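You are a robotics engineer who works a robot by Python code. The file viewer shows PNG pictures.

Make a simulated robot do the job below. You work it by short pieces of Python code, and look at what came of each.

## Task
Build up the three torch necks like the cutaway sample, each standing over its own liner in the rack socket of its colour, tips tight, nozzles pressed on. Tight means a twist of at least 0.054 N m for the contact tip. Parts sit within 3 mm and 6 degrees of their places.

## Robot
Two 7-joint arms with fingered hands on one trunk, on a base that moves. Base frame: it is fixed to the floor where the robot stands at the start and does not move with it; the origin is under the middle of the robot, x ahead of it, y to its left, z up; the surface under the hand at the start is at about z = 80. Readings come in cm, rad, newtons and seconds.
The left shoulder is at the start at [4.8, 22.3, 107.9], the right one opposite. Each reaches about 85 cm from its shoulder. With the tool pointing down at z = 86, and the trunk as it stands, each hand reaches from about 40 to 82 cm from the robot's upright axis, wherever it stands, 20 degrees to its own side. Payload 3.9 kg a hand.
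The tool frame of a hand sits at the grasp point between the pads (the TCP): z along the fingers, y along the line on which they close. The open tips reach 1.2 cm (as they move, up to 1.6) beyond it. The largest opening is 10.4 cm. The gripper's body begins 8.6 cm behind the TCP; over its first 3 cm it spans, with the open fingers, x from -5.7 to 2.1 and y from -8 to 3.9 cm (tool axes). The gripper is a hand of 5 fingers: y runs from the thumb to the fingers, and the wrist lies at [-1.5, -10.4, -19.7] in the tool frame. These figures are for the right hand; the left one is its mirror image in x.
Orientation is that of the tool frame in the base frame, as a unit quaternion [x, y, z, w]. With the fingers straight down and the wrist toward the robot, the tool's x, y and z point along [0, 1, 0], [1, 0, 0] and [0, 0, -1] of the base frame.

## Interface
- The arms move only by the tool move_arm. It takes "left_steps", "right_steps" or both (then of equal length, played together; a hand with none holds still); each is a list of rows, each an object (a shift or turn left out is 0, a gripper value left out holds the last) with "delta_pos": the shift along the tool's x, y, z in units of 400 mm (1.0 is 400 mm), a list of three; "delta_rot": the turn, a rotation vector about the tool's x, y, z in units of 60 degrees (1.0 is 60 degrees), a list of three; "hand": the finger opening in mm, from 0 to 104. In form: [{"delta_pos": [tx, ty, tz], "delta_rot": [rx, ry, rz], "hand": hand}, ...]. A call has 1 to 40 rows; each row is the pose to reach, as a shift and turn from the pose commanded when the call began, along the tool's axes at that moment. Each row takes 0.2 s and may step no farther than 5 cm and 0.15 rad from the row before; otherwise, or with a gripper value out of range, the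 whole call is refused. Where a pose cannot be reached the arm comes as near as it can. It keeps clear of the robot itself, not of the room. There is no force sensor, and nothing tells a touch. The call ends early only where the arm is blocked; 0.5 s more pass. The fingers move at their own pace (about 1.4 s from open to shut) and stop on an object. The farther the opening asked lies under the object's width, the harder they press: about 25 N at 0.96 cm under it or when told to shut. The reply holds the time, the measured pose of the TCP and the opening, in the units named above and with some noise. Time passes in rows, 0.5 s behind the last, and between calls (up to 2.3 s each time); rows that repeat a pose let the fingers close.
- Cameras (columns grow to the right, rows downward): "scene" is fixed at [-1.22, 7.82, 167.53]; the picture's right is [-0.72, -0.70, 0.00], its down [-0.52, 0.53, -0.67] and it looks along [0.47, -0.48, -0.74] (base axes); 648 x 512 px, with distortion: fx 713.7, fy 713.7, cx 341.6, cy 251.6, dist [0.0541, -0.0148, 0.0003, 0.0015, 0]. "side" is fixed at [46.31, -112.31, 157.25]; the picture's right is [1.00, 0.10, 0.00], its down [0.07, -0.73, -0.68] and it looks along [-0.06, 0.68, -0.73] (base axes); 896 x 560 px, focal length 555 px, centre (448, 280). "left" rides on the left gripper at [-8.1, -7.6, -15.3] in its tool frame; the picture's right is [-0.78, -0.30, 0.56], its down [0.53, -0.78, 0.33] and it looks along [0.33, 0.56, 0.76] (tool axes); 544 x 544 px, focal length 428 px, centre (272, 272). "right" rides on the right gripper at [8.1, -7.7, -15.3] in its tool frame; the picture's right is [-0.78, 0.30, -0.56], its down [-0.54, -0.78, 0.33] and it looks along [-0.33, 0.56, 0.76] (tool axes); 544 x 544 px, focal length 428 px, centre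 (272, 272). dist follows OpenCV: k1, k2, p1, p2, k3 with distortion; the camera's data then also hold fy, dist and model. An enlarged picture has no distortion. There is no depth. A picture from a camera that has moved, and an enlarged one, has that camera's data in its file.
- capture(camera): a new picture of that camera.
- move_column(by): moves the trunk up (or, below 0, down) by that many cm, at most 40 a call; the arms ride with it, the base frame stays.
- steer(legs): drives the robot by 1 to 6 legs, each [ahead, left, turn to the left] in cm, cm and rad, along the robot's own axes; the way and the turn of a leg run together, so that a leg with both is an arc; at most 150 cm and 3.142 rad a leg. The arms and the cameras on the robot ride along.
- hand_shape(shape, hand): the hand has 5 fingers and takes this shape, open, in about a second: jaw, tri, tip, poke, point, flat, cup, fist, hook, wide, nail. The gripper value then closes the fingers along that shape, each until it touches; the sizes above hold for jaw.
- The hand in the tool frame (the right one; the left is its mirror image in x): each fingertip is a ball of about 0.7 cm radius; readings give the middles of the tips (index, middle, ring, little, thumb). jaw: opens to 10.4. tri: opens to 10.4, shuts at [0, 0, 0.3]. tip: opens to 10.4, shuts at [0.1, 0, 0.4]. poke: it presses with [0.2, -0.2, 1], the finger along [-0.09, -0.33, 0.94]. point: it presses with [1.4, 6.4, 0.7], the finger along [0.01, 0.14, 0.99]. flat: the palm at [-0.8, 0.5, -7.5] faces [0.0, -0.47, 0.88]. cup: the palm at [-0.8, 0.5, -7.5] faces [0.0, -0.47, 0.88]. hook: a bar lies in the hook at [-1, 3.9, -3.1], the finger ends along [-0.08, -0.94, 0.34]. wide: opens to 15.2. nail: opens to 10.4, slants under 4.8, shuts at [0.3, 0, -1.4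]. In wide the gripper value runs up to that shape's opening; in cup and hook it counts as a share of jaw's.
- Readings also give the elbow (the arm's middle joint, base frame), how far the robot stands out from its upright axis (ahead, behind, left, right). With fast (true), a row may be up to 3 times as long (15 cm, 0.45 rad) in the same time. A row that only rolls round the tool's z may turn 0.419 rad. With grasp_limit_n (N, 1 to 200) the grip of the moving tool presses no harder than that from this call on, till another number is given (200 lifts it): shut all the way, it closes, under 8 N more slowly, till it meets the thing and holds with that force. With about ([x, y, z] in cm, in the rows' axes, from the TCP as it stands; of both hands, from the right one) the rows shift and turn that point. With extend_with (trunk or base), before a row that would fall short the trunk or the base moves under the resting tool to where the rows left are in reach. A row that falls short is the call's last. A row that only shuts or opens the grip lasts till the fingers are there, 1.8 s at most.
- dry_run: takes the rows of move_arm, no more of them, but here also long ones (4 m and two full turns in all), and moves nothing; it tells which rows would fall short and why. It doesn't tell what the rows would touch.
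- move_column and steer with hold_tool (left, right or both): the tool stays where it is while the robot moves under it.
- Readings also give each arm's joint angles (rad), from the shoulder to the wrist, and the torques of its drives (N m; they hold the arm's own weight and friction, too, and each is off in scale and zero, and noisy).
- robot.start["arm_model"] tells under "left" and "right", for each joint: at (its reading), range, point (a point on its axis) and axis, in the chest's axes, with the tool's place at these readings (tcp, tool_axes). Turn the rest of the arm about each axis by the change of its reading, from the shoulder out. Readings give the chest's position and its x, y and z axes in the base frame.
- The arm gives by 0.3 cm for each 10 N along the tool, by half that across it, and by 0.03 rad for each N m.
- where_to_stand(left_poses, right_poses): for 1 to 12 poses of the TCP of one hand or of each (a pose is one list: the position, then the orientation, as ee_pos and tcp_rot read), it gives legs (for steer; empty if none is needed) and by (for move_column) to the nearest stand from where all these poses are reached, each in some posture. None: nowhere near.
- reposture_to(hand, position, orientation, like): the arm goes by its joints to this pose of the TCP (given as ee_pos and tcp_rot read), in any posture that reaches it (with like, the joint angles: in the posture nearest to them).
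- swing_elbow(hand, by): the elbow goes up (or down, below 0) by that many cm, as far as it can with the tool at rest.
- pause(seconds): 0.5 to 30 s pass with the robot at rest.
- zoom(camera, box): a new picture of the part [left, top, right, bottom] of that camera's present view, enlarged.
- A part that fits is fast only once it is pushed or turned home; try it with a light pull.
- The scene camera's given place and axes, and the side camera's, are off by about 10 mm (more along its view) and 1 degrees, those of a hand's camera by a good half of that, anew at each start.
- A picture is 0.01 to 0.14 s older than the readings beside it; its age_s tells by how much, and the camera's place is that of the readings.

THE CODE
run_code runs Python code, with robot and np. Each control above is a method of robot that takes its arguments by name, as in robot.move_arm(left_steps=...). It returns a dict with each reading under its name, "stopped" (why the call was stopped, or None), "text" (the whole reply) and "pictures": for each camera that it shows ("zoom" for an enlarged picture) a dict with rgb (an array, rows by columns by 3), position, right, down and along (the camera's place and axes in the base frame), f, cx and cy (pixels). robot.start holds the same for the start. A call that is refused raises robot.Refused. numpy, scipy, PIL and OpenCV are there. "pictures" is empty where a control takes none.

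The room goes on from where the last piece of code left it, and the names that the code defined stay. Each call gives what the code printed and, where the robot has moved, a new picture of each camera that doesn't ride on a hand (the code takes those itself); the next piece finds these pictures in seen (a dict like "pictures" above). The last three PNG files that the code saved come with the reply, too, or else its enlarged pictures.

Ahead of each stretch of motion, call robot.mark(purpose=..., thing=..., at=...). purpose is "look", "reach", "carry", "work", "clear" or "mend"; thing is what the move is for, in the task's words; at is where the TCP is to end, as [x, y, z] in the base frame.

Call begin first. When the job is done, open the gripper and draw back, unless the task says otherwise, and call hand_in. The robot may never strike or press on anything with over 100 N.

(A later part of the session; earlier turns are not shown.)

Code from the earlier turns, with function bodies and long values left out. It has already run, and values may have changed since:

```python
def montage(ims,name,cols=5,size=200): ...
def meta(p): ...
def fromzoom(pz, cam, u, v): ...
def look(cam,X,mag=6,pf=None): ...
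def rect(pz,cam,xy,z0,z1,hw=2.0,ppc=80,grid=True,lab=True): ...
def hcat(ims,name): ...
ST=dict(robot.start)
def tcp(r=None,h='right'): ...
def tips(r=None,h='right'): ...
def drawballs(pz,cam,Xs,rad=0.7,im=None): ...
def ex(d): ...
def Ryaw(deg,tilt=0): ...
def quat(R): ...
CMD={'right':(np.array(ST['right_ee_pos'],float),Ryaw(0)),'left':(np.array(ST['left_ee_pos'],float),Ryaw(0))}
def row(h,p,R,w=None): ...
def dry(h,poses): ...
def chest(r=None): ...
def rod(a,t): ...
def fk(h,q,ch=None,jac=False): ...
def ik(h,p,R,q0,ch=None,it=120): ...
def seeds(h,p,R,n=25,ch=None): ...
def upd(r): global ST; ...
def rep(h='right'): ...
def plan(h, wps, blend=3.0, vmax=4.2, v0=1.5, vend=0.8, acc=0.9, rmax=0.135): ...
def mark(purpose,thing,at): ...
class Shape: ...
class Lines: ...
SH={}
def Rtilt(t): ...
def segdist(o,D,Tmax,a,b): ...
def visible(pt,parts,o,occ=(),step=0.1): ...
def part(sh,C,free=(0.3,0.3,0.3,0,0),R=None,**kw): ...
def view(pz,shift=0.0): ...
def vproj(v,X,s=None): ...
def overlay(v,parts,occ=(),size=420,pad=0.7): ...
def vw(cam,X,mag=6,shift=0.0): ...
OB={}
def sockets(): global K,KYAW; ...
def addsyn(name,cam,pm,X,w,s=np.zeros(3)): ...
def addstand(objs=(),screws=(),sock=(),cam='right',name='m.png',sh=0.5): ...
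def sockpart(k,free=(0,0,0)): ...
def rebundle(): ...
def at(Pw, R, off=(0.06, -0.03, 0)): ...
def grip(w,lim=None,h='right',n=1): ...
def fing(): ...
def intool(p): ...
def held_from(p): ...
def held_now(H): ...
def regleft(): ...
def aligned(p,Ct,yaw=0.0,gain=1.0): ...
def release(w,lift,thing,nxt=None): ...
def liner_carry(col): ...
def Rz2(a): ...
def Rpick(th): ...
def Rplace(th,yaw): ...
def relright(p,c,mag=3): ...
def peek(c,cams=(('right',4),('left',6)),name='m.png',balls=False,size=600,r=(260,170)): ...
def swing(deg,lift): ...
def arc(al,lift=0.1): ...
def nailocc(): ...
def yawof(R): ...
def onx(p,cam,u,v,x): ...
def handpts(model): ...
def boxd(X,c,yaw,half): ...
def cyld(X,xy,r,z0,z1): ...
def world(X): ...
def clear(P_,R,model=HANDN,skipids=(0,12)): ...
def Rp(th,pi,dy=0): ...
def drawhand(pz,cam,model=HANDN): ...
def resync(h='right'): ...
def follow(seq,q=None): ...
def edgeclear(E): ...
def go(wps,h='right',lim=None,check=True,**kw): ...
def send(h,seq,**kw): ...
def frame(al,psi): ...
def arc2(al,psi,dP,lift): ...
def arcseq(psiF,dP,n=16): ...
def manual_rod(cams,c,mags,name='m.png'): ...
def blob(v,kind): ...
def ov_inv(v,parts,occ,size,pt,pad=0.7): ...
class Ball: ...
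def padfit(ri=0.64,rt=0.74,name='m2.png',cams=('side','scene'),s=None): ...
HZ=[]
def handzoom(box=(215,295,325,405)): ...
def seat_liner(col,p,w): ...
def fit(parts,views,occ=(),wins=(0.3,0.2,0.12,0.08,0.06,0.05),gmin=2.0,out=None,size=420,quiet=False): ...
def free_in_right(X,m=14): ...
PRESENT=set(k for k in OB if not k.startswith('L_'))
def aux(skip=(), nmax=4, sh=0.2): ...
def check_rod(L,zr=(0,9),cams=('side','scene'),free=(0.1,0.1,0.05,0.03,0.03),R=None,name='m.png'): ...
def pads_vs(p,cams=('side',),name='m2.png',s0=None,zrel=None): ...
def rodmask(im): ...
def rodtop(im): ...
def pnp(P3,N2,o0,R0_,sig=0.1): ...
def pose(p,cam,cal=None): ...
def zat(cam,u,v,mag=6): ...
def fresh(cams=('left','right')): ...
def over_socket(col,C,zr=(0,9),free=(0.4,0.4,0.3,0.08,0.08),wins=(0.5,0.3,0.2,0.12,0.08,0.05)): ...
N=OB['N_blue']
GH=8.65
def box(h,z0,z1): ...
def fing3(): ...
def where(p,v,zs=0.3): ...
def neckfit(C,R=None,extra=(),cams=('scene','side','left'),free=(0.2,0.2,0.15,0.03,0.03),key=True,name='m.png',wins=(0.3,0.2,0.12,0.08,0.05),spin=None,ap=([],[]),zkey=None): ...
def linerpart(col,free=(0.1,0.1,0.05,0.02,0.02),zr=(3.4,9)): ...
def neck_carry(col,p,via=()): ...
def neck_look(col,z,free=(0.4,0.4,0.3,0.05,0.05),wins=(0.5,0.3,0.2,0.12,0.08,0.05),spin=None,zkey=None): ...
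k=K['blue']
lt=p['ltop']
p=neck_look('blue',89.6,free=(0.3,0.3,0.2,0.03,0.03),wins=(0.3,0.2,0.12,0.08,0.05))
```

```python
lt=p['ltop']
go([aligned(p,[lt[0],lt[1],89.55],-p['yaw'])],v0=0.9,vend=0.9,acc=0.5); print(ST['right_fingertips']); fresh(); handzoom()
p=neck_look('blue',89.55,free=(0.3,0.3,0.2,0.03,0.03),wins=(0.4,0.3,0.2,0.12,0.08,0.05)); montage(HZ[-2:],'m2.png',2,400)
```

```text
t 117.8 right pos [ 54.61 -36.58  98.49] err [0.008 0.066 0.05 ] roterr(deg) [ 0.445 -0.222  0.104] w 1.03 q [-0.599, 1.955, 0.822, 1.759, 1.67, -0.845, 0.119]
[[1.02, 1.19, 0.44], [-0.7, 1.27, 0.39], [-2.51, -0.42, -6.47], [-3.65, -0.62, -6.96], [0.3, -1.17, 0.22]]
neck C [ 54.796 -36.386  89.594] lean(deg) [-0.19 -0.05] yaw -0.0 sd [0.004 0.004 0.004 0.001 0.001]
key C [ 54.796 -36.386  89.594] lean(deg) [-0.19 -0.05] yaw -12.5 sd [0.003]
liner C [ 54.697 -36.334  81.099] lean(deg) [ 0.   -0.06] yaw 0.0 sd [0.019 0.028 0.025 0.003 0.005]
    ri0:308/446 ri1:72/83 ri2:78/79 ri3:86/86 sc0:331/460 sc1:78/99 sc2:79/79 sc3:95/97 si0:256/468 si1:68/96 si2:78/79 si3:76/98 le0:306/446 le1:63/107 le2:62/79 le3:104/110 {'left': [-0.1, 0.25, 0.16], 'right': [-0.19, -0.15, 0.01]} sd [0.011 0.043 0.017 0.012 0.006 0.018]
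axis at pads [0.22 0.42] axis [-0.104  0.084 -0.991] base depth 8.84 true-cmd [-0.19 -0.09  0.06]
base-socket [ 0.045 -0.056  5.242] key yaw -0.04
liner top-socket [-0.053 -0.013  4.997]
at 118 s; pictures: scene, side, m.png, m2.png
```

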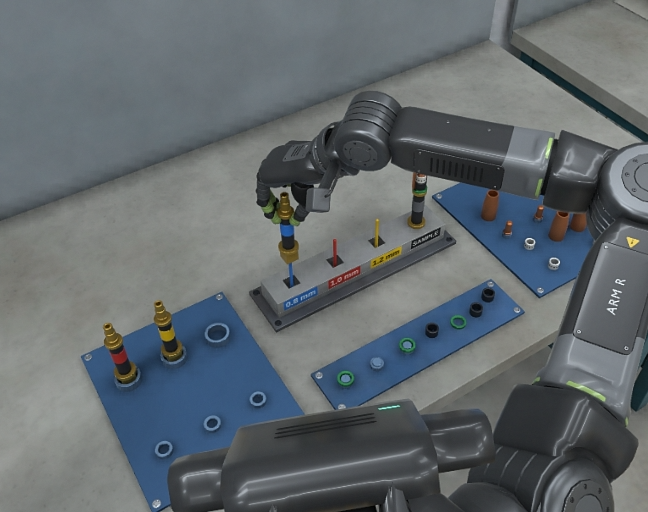

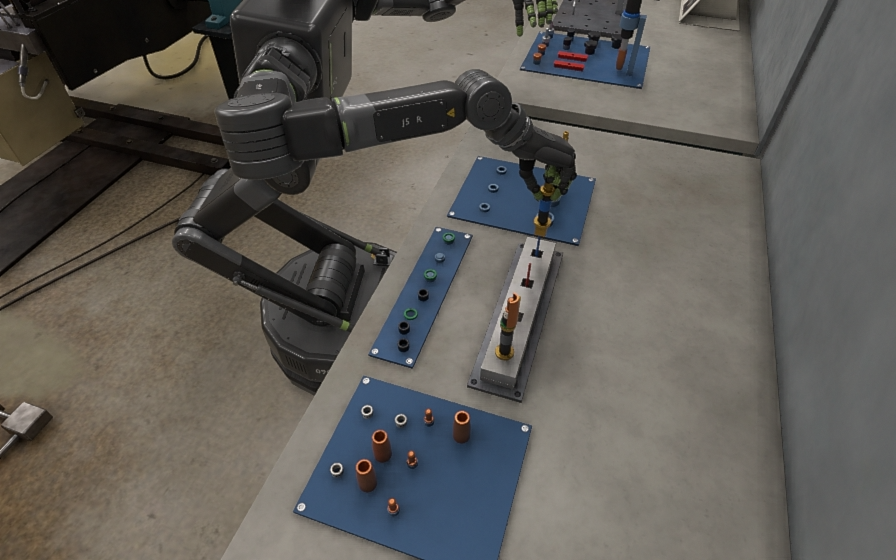

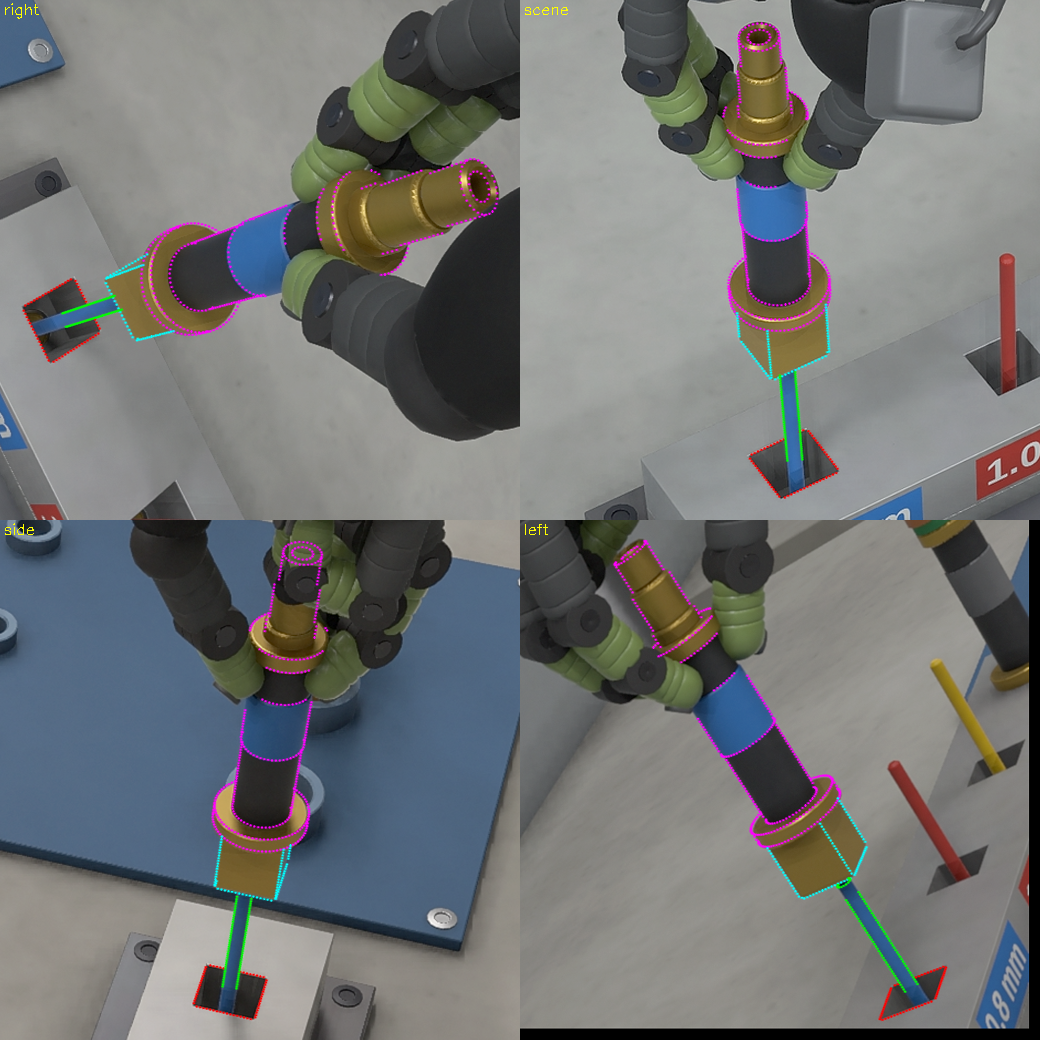

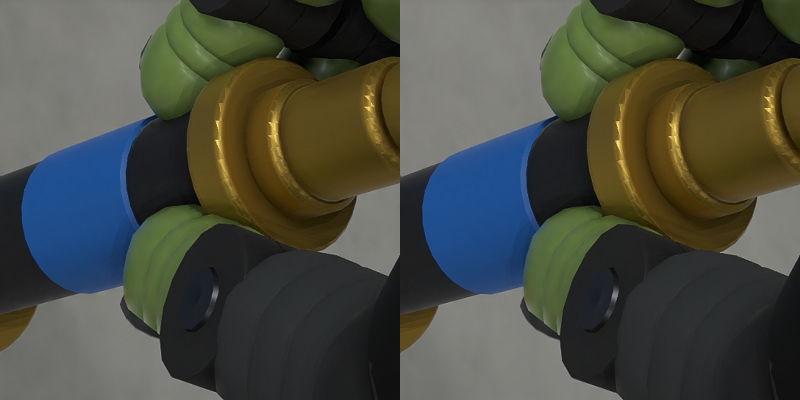

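```python
def down(p,xy,zs,yaw=0,gain=0,w=0):
    send('right',[aligned(p,[xy[0],xy[1],z],yaw,gain)+(w,) for z in zs]); fresh()
lt=p['ltop']; down(p,(lt[:2]*0.8+p['C'][:2]*0.2),[89.45,89.2,88.9,88.5,88.0])
p=neck_look('blue',88.0,free=(0.2,0.2,0.3,0.02,0.02),wins=(0.3,0.2,0.12,0.08,0.05))
```

```text
t 119.3 right pos [ 54.45 -36.46  96.78] err [-0.073  0.152 -0.066] roterr(deg) [ 0.445 -0.222  0.104] w 1.0 q [-0.618, 1.944, 0.801, 1.782, 1.637, -0.808, 0.14]
neck C [ 54.675 -36.67   87.904] lean(deg) [-1.33  1.56] yaw 0.0 sd [0.003 0.005 0.005 0.    0.001]
key C [ 54.675 -36.67   87.904] lean(deg) [-1.33  1.56] yaw -3.8 sd [0.003]
liner C [ 54.71  -36.387  81.09 ] lean(deg) [-0.28 -1.31] yaw -0.0 sd [0.028 0.046 0.05  0.005 0.01 ]
    ri0:318/443 ri1:68/86 ri2:52/77 ri3:21/41 sc0:338/459 sc1:43/100 sc2:78/78 sc3:50/56 si0:267/472 si1:80/104 si2:80/80 si3:42/60 le0:332/448 le1:80/105 le2:69/79 le3:72/75 {'left': [-0.1, 0.26, 0.17], 'right': [-0.09, -0.09, -0.01]} sd [0.012 0.045 0.018 0.013 0.007 0.019]
axis at pads [0.09 0.12] axis [-0.071  0.076 -0.995] base depth 8.83 true-cmd [-0.16  0.06 -0.07]
base-socket [-0.076 -0.34   3.552] key yaw 8.73
liner top-socket [-0.082 -0.246  4.985]
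at 119 s; pictures: scene, side, m.png
```

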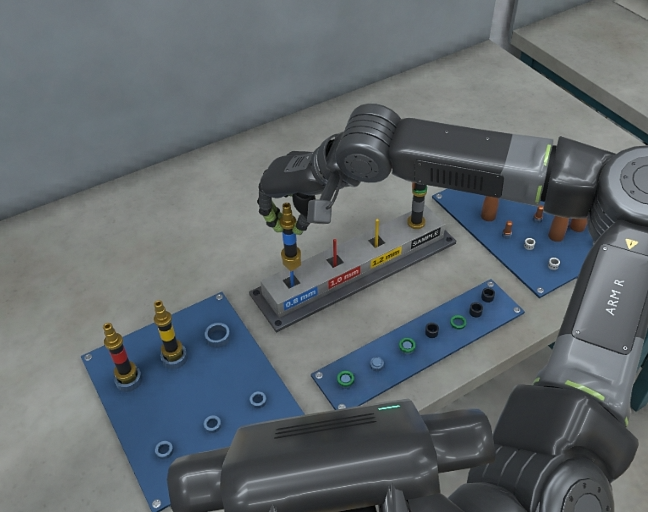

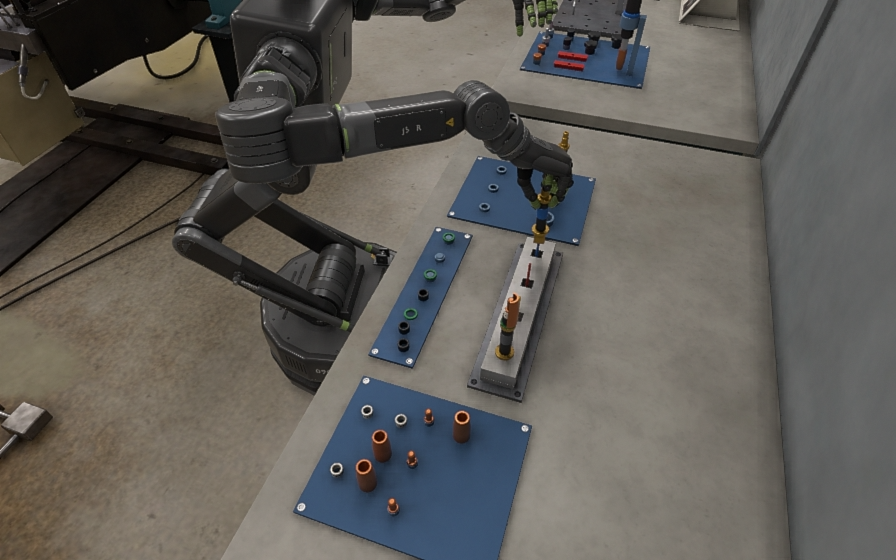

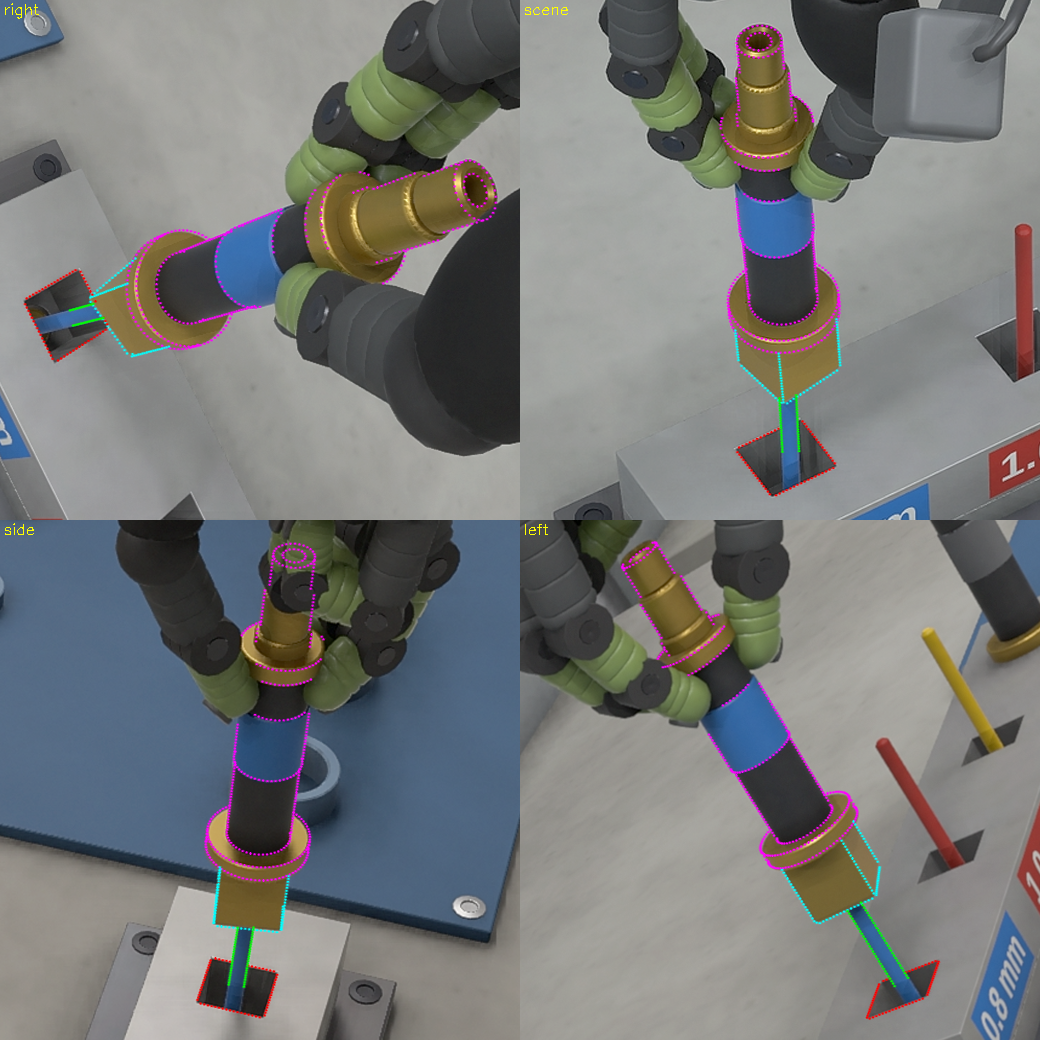

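```python
print(ST['right_fingertips'])
seq=[aligned(p,[p['C'][0]+(k[0]-p['C'][0])*g,p['C'][1]+(k[1]-p['C'][1])*g,z],-p['yaw']*g,g)+(0,) for z,g in [(87.5,0.35),(86.9,0.7),(86.2,1),(85.5,1),(85.0,1),(84.7,1)]]
send('right',seq,grasp_limit_n=12); print(ST['right_fingertips']); fresh(); handzoom()
p=neck_look('blue',84.7,free=(0.3,0.3,0.3,0.03,0.03),wins=(0.4,0.3,0.2,0.12,0.08,0.05))
```

```text
[[0.96, 1.11, 0.39], [-0.61, 1.17, 0.38], [-2.51, -0.42, -6.47], [-3.65, -0.62, -6.96], [0.16, -1.28, 0.14]]
t 120.8 right pos [ 54.71 -36.55  93.61] err [-0.069 -0.029 -0.031] roterr(deg) [ 0.193 -0.043  0.125] w 1.14 q [-0.649, 1.976, 0.738, 1.815, 1.473, -0.766, 0.429]
[[0.88, 1.22, 0.4], [-0.99, 1.12, 0.46], [-2.51, -0.42, -6.47], [-3.65, -0.62, -6.96], [0.07, -1.43, 0.25]]
neck C [ 54.905 -36.541  84.674] lean(deg) [-0.52  0.65] yaw 0.0 sd [0.004 0.005 0.005 0.001 0.001]
key C [ 54.905 -36.541  84.674] lean(deg) [-0.52  0.65] yaw -20.1 sd [0.003]
    ri0:332/471 ri1:73/82 ri2:49/50 sc0:313/484 sc1:74/94 sc2:52/52 si0:259/479 si1:73/97 si2:41/46 le0:336/471 le1:74/108 le2:58/62 {'left': [-0.12, 0.31, 0.19], 'right': [-0.09, -0.09, 0.12]} sd [0.013 0.049 0.022 0.012 0.008 0.02 ]
axis at pads [0.17 0.22] axis [-0.06   0.065 -0.996] base depth 9.03 true-cmd [-0.16 -0.12  0.09]
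base-socket [ 0.154 -0.211  0.322] key yaw -7.57
at 121 s; pictures: scene, side, m.png
```

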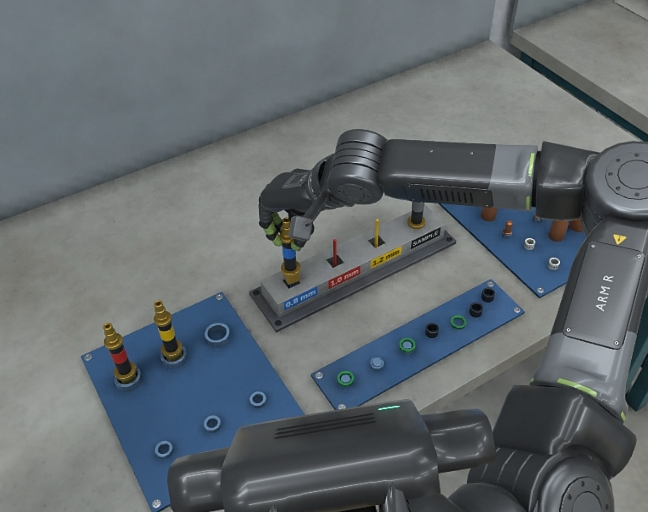

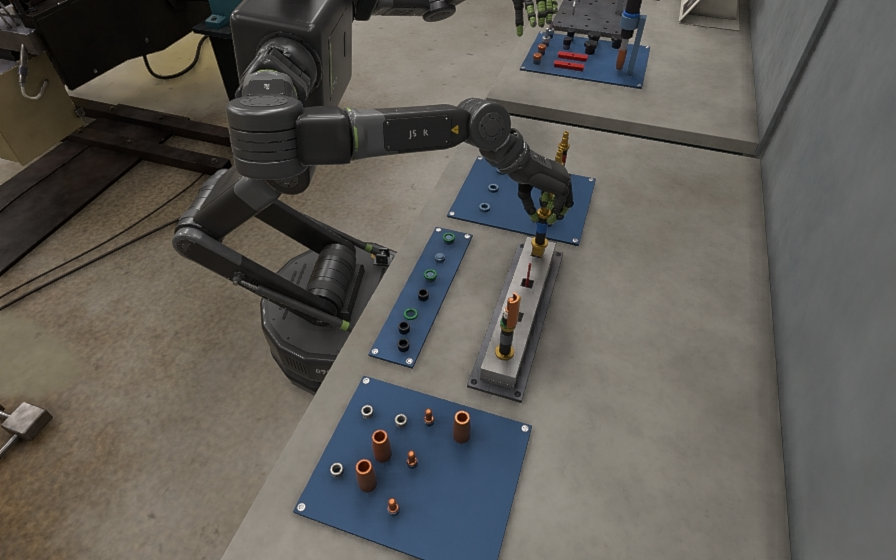

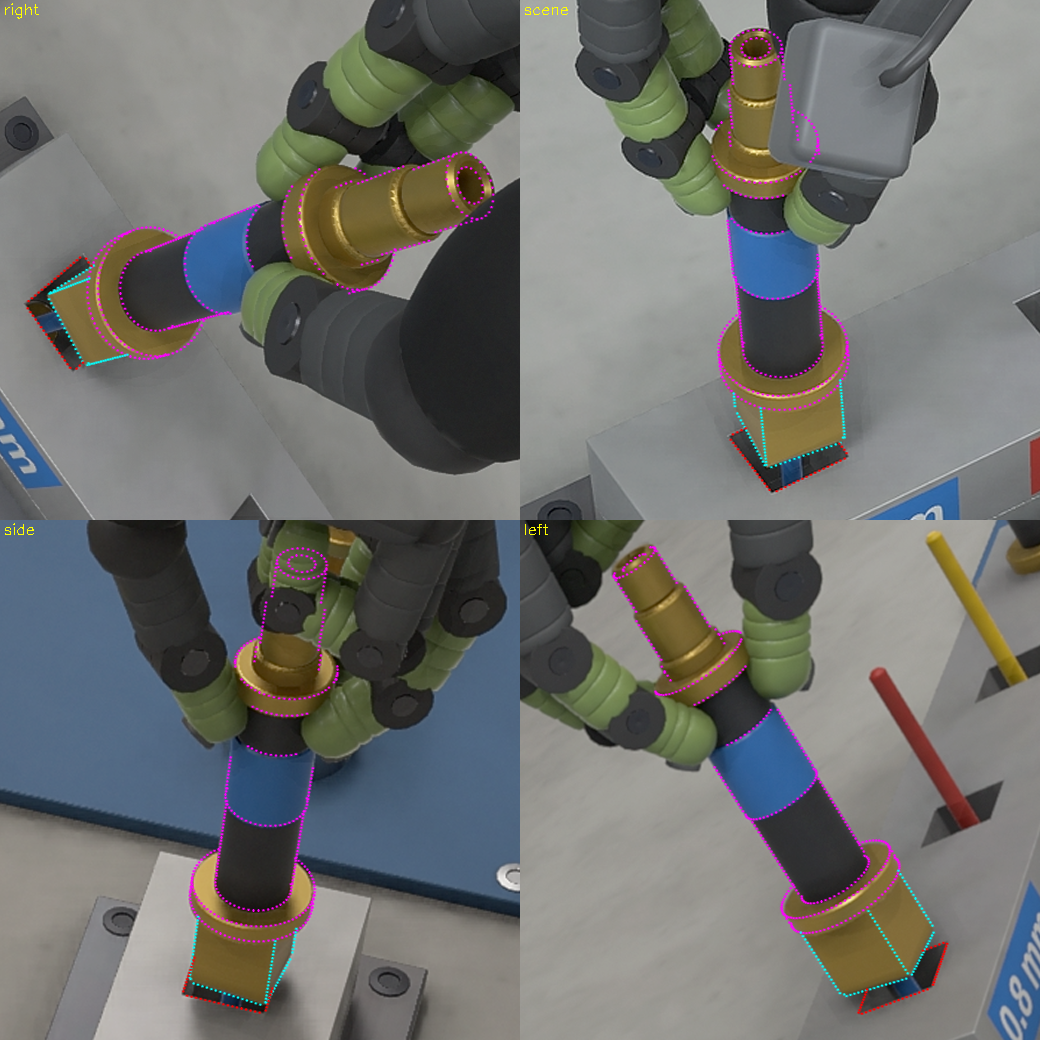

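```python
def correct(p,xy,z,n=2,w=0):
    C=p['C']; T_=np.array([xy[0],xy[1],z])
    send('right',[aligned(p,C+(T_-C)*g,-p['yaw']*g,g)+(w,) for g in np.linspace(0,1,n+1)[1:]]); fresh()
correct(p,k,84.45); print(ST['right_fingertips']); handzoom()
p=neck_look('blue',84.45,free=(0.3,0.3,0.3,0.03,0.03),wins=(0.3,0.2,0.12,0.08,0.05)); montage(HZ[-2:],'m2.png',2,400)
```

```text
t 121.7 right pos [ 54.63 -36.39  93.44] err [-0.087  0.028  0.022] roterr(deg) [ 0.497 -0.312 -0.117] w 1.14 q [-0.675, 1.957, 0.764, 1.765, 1.646, -0.738, 0.166]
[[0.88, 1.22, 0.4], [-0.99, 1.12, 0.46], [-2.51, -0.42, -6.47], [-3.65, -0.62, -6.96], [0.07, -1.43, 0.25]]
neck C [ 54.907 -36.497  84.568] lean(deg) [-0.93  0.45] yaw 0.0 sd [0.003 0.005 0.005 0.001 0.001]
key C [ 54.907 -36.497  84.568] lean(deg) [-0.93  0.45] yaw -12.7 sd [0.003]
    ri0:334/467 ri1:72/81 ri2:45/47 sc0:345/483 sc1:67/98 sc2:50/50 si0:282/480 si1:67/95 si2:45/46 le0:325/469 le1:82/106 le2:56/58 {'left': [-0.11, 0.3, 0.18], 'right': [-0.05, -0.16, 0.05]} sd [0.013 0.05  0.022 0.013 0.007 0.02 ]
axis at pads [0.07 0.2 ] axis [-0.044  0.059 -0.997] base depth 8.91 true-cmd [-0.14 -0.13  0.07]
base-socket [ 0.157 -0.167  0.216] key yaw -0.2
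at 122 s; pictures: scene, side, m.png, m2.png
```

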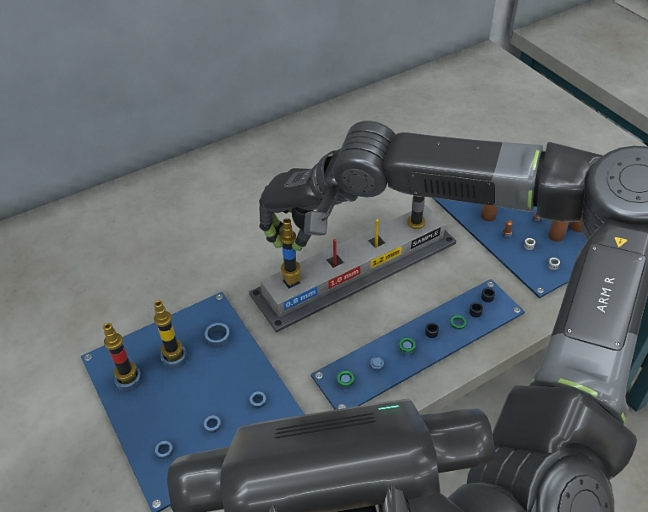

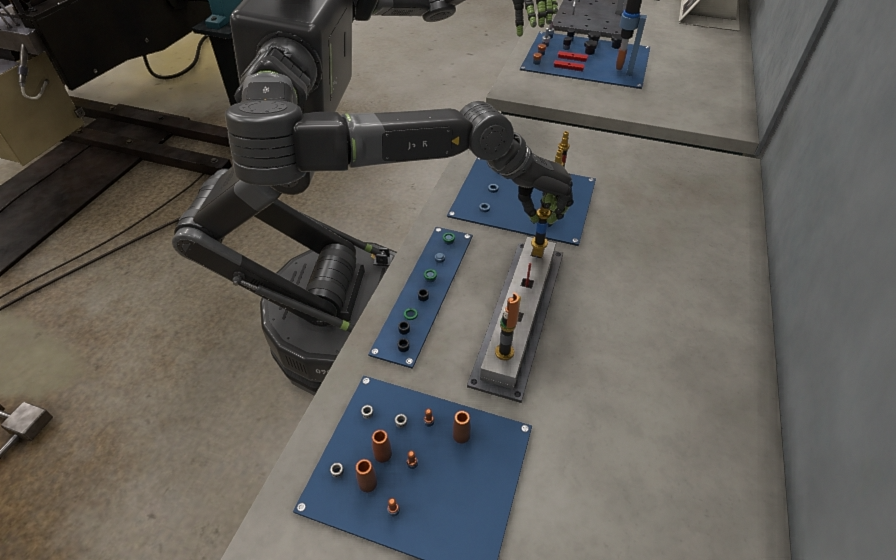

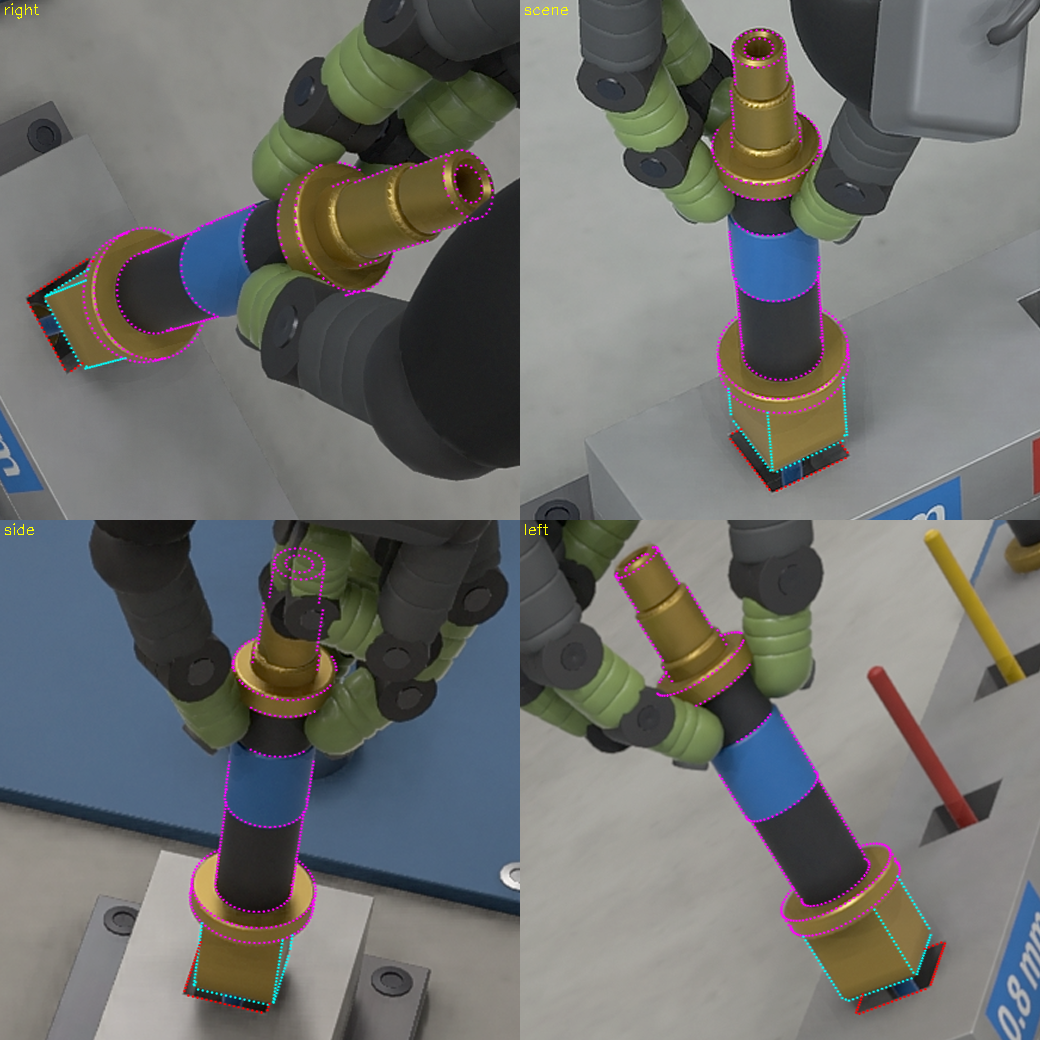

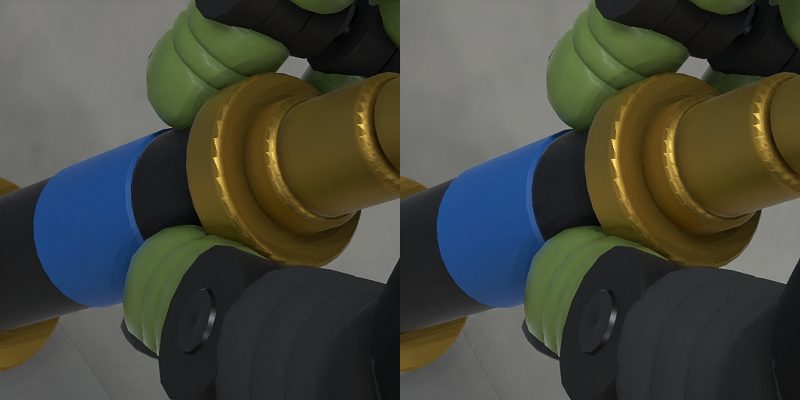

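```python
down(p,k,[84.45,84.35,84.15,83.9]); print(ST['right_fingertips']); handzoom()
p=neck_look('blue',83.9,free=(0.2,0.2,0.4,0.03,0.03),wins=(0.3,0.2,0.12,0.08,0.05),zkey=(0.5,3))
```

```text
t 122.8 right pos [ 54.44 -36.21  92.75] err [-0.12   0.041  0.001] roterr(deg) [ 0.338 -0.34  -0.123] w 1.15 q [-0.684, 1.957, 0.756, 1.775, 1.625, -0.721, 0.185]
[[0.88, 1.22, 0.4], [-0.99, 1.12, 0.46], [-2.51, -0.42, -6.47], [-3.65, -0.62, -6.96], [0.0, -1.36, 0.35]]
neck C [ 54.755 -36.314  83.815] lean(deg) [-0.42  0.31] yaw 0.0 sd [0.004 0.006 0.005 0.001 0.001]
key C [ 54.755 -36.314  83.815] lean(deg) [-0.42  0.31] yaw -11.0 sd [0.004]
    ri0:388/462 ri1:33/39 ri2:36/38 sc0:341/478 sc1:40/48 sc2:44/45 si0:283/479 si1:34/42 si2:44/52 le0:339/462 le1:21/56 le2:44/45 {'left': [-0.05, 0.14, 0.08], 'right': [-0.06, 0.06, 0.03]} sd [0.014 0.053 0.024 0.014 0.008 0.021]
axis at pads [-0.2   0.23] axis [-0.052  0.066 -0.996] base depth 8.96 true-cmd [-0.18  0.1   0.03]
base-socket [ 0.004  0.017 -0.537] key yaw 1.54
at 123 s; pictures: scene, side, m.png
```

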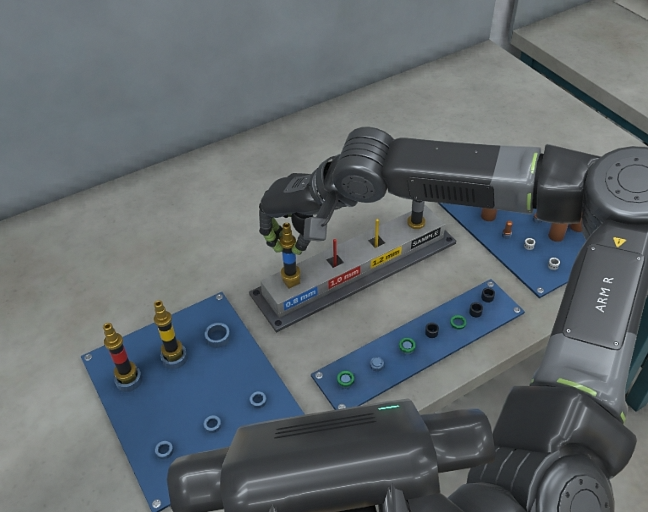

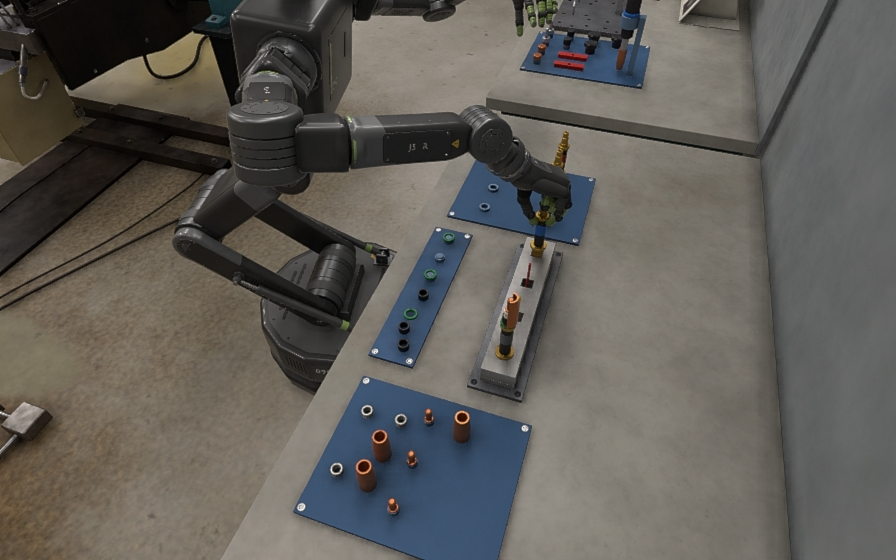

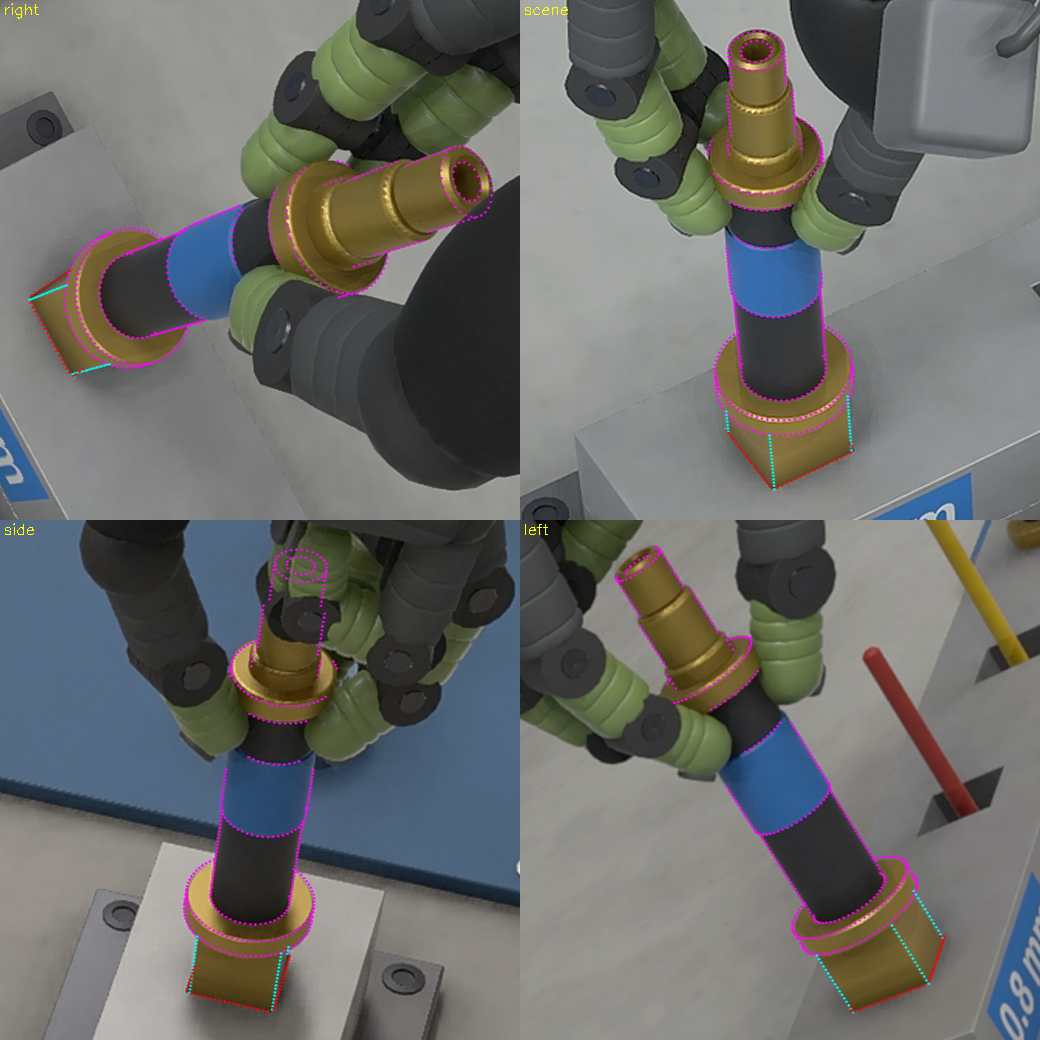

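```python
print(OB['samp'])
down(p,k,[83.3,82.7,82.25,81.95,81.8],yaw=-0.7,gain=0.7); print(ST['right_fingertips'])
p=neckfit(np.array([k[0],k[1],81.95]),extra=[part('neck',OB['samp'],(0,0,0),zr=(0,9.5),skip=('right',))],key=False,free=(0.1,0.1,0.3,0.02,0.02)); print(p['C']-k,p['C'][2]-OB['samp'][2])
```

```text
[ 49.566 -59.705  81.947]
t 124.1 right pos [ 54.61 -36.15  90.9 ] err [0.007 0.15  0.165] roterr(deg) [ 0.175 -0.392  0.001] w 1.19 q [-0.716, 1.96, 0.733, 1.782, 1.585, -0.674, 0.222]
[[0.89, 1.04, 0.38], [-0.99, 1.12, 0.46], [-2.51, -0.42, -6.47], [-3.65, -0.62, -6.96], [0.03, -1.34, 0.23]]
neck C [ 54.738 -36.316  82.006] lean(deg) [-0.18  0.43] yaw 0.0 sd [0.005 0.006 0.005 0.001 0.001]
    ri0:392/444 sc0:366/457 si0:275/471 le0:314/447 le1:18/413 {'left': [-0.01, -0.11, 0.03], 'right': [0.11, -0.01, 0.01]} sd [0.015 0.057 0.024 0.015 0.009 0.023]
axis at pads [-0.07 -0.06] axis [-0.049  0.067 -0.997] base depth 8.88 true-cmd [0.11 0.14 0.18]
[-0.013  0.015 -2.346] 0.05981934296370639
at 124 s; pictures: scene, side, m.png
```

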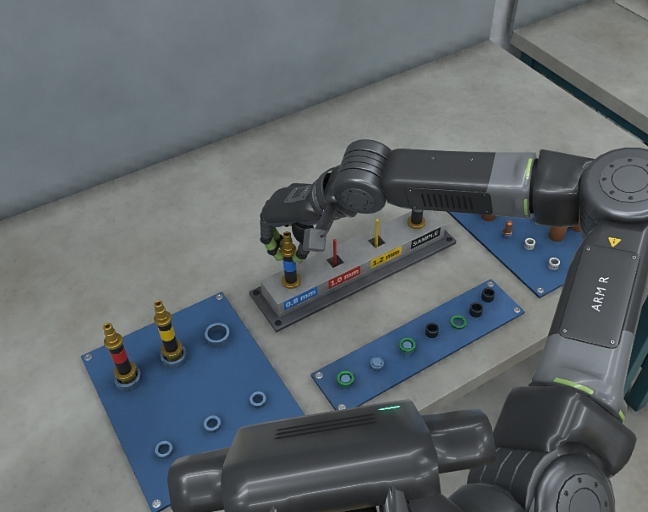

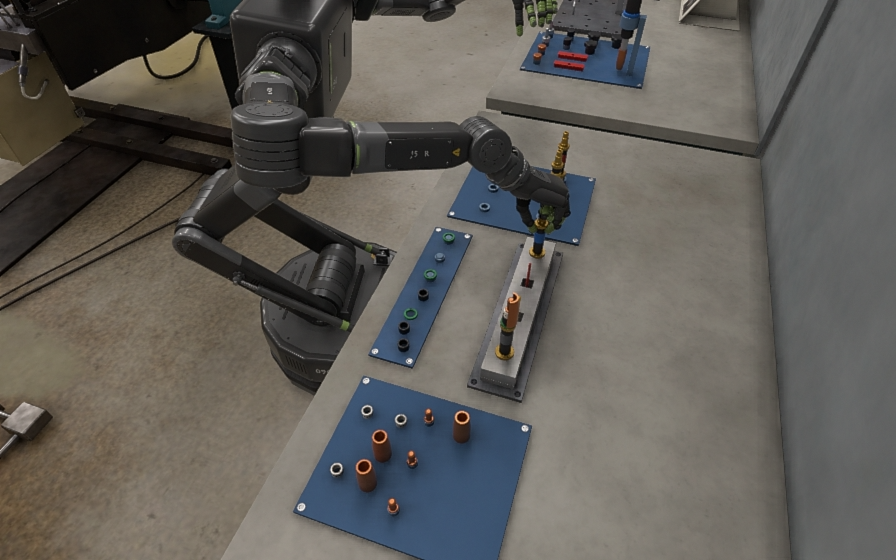

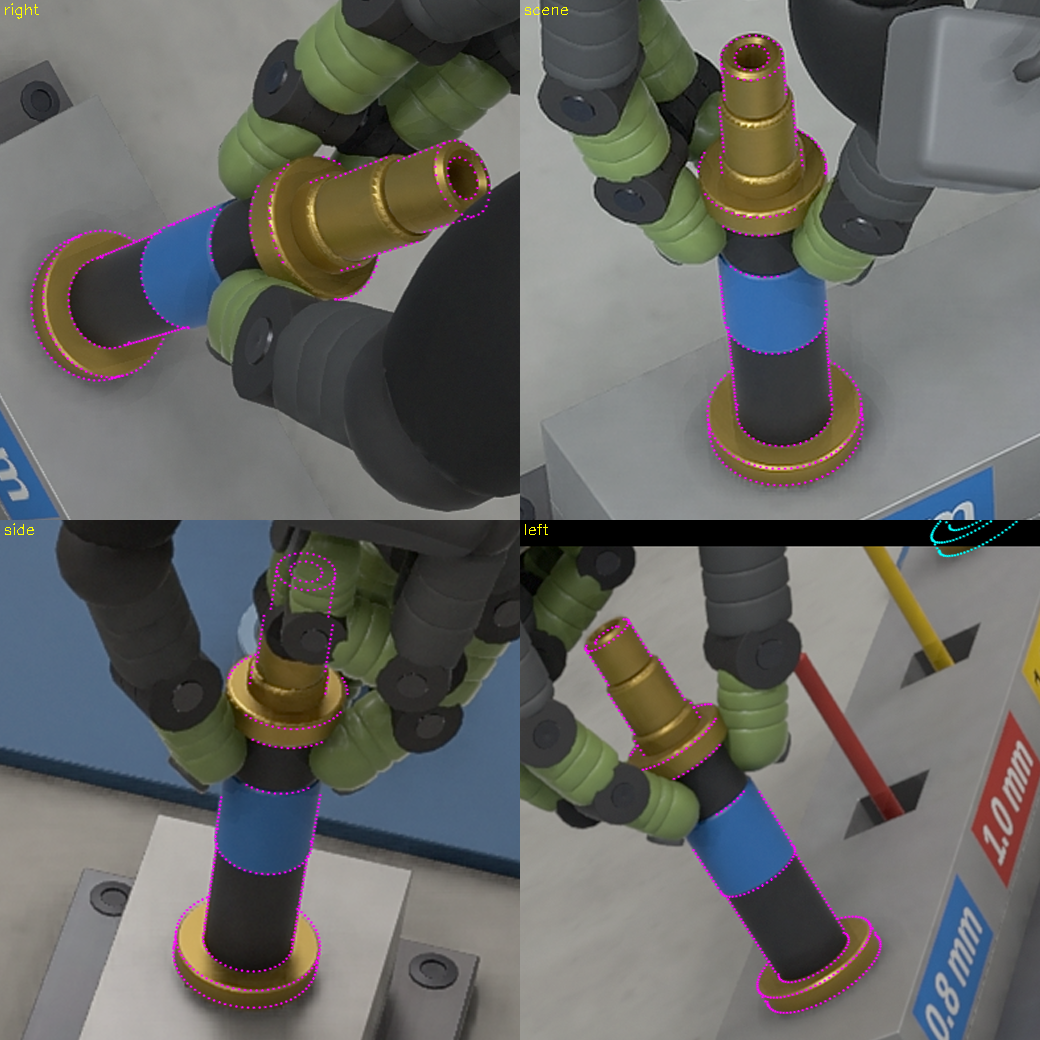

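```python
RNK=CMD['right'][1].copy(); print(np.degrees(np.arctan2(RNK[1,1],RNK[0,1])))
def neck_reach(col,prev,R,via=()):
    c0,Rn=CMD['right']; c0=c0.copy(); release(36,7,prev)
    N=OB['N_'+col]; tg=at(N+[0,0,GH],R,(-0.05,0.15,0.3)); mark('reach',col+' torch neck',tg)
    go([(c0+[0,0,7.5],Rn,38)]+[(np.array(v_),R,38) for v_ in via]+[(tg+[0,0,8],R,38),(tg,R,35)],blend=2.5,v0=1.0,vend=0.5,acc=0.7); print(ST['right_elbow']); fresh()
    ims=[]; p=part('neck',N,(0,0,0),name='neck'); v=vw('right',N+[0,0,8],2,0.15); ap,av=aux(skip=('N_'+col,))
    fit([p]+ap,[v]+av,fing3(),out=ims); pad=where(p,v); montage(ims,'m2.png',4,300); return pad
pad=neck_reach('yellow','blue torch neck',RNK)
if np.hypot(pad[0]+0.05,pad[1]-0.15)<0.3:
    grip(0,12); print(ST['right_fingertips']); fresh(); p=neckfit(OB['N_yellow'],key=False,ap=aux(skip=('N_yellow',),nmax=2))
```

```text
19.677815418123487
t 125.6 right pos [ 54.55 -36.22  90.71] err [-0.053  0.08  -0.025] roterr(deg) [ 0.173 -0.387  0.067] w 3.68 q [-0.717, 1.96, 0.731, 1.782, 1.585, -0.674, 0.222]
t 129.3 right pos [ 58.11 -16.14  89.75] err [ 0.087 -0.025  0.098] roterr(deg) [ 0.173 -0.387  0.067] w 3.56 q [-0.876, 2.484, 0.836, 1.806, 1.253, -0.651, 0.998]
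[28.44, -41.22, 120.78]
    ri0:483/573 ri1:442/572 ri2:9/13 {'right': [0.05, -0.1, 0.01]} sd [0.01  0.005 0.014]
axis at pads [0.12 0.06] axis [-0.058  0.067 -0.996] base depth 9.01 true-cmd [ 0.14 -0.13  0.11]
t 131.1 right pos [ 58.03 -16.17  89.68] err [ 0.007 -0.055  0.028] roterr(deg) [ 0.173 -0.387  0.067] w 1.16 q [-0.878, 2.485, 0.838, 1.806, 1.25, -0.651, 1.002]
[[0.93, 1.1, 0.43], [-0.87, 1.16, 0.4], [-2.49, -0.72, -6.03], [-3.62, -0.69, -6.6], [0.0, -1.55, 0.22]]
neck C [ 58.18  -16.094  80.669] lean(deg) [-0.09 -0.27] yaw -0.0 sd [0.006 0.005 0.006 0.001 0.001]
    ri0:408/468 sc0:293/475 si0:255/487 le0:416/469 ri1:467/572 ri2:5/13 {'left': [0.08, -0.06, -0.1], 'right': [0.11, -0.16, -0.0]} sd [0.021 0.044 0.03  0.011 0.005 0.016]
axis at pads [0.19 0.07] axis [-0.061  0.064 -0.996] base depth 8.97 true-cmd [ 0.12 -0.21  0.03]
at 131 s; pictures: scene, side, m2.png, m.png
```

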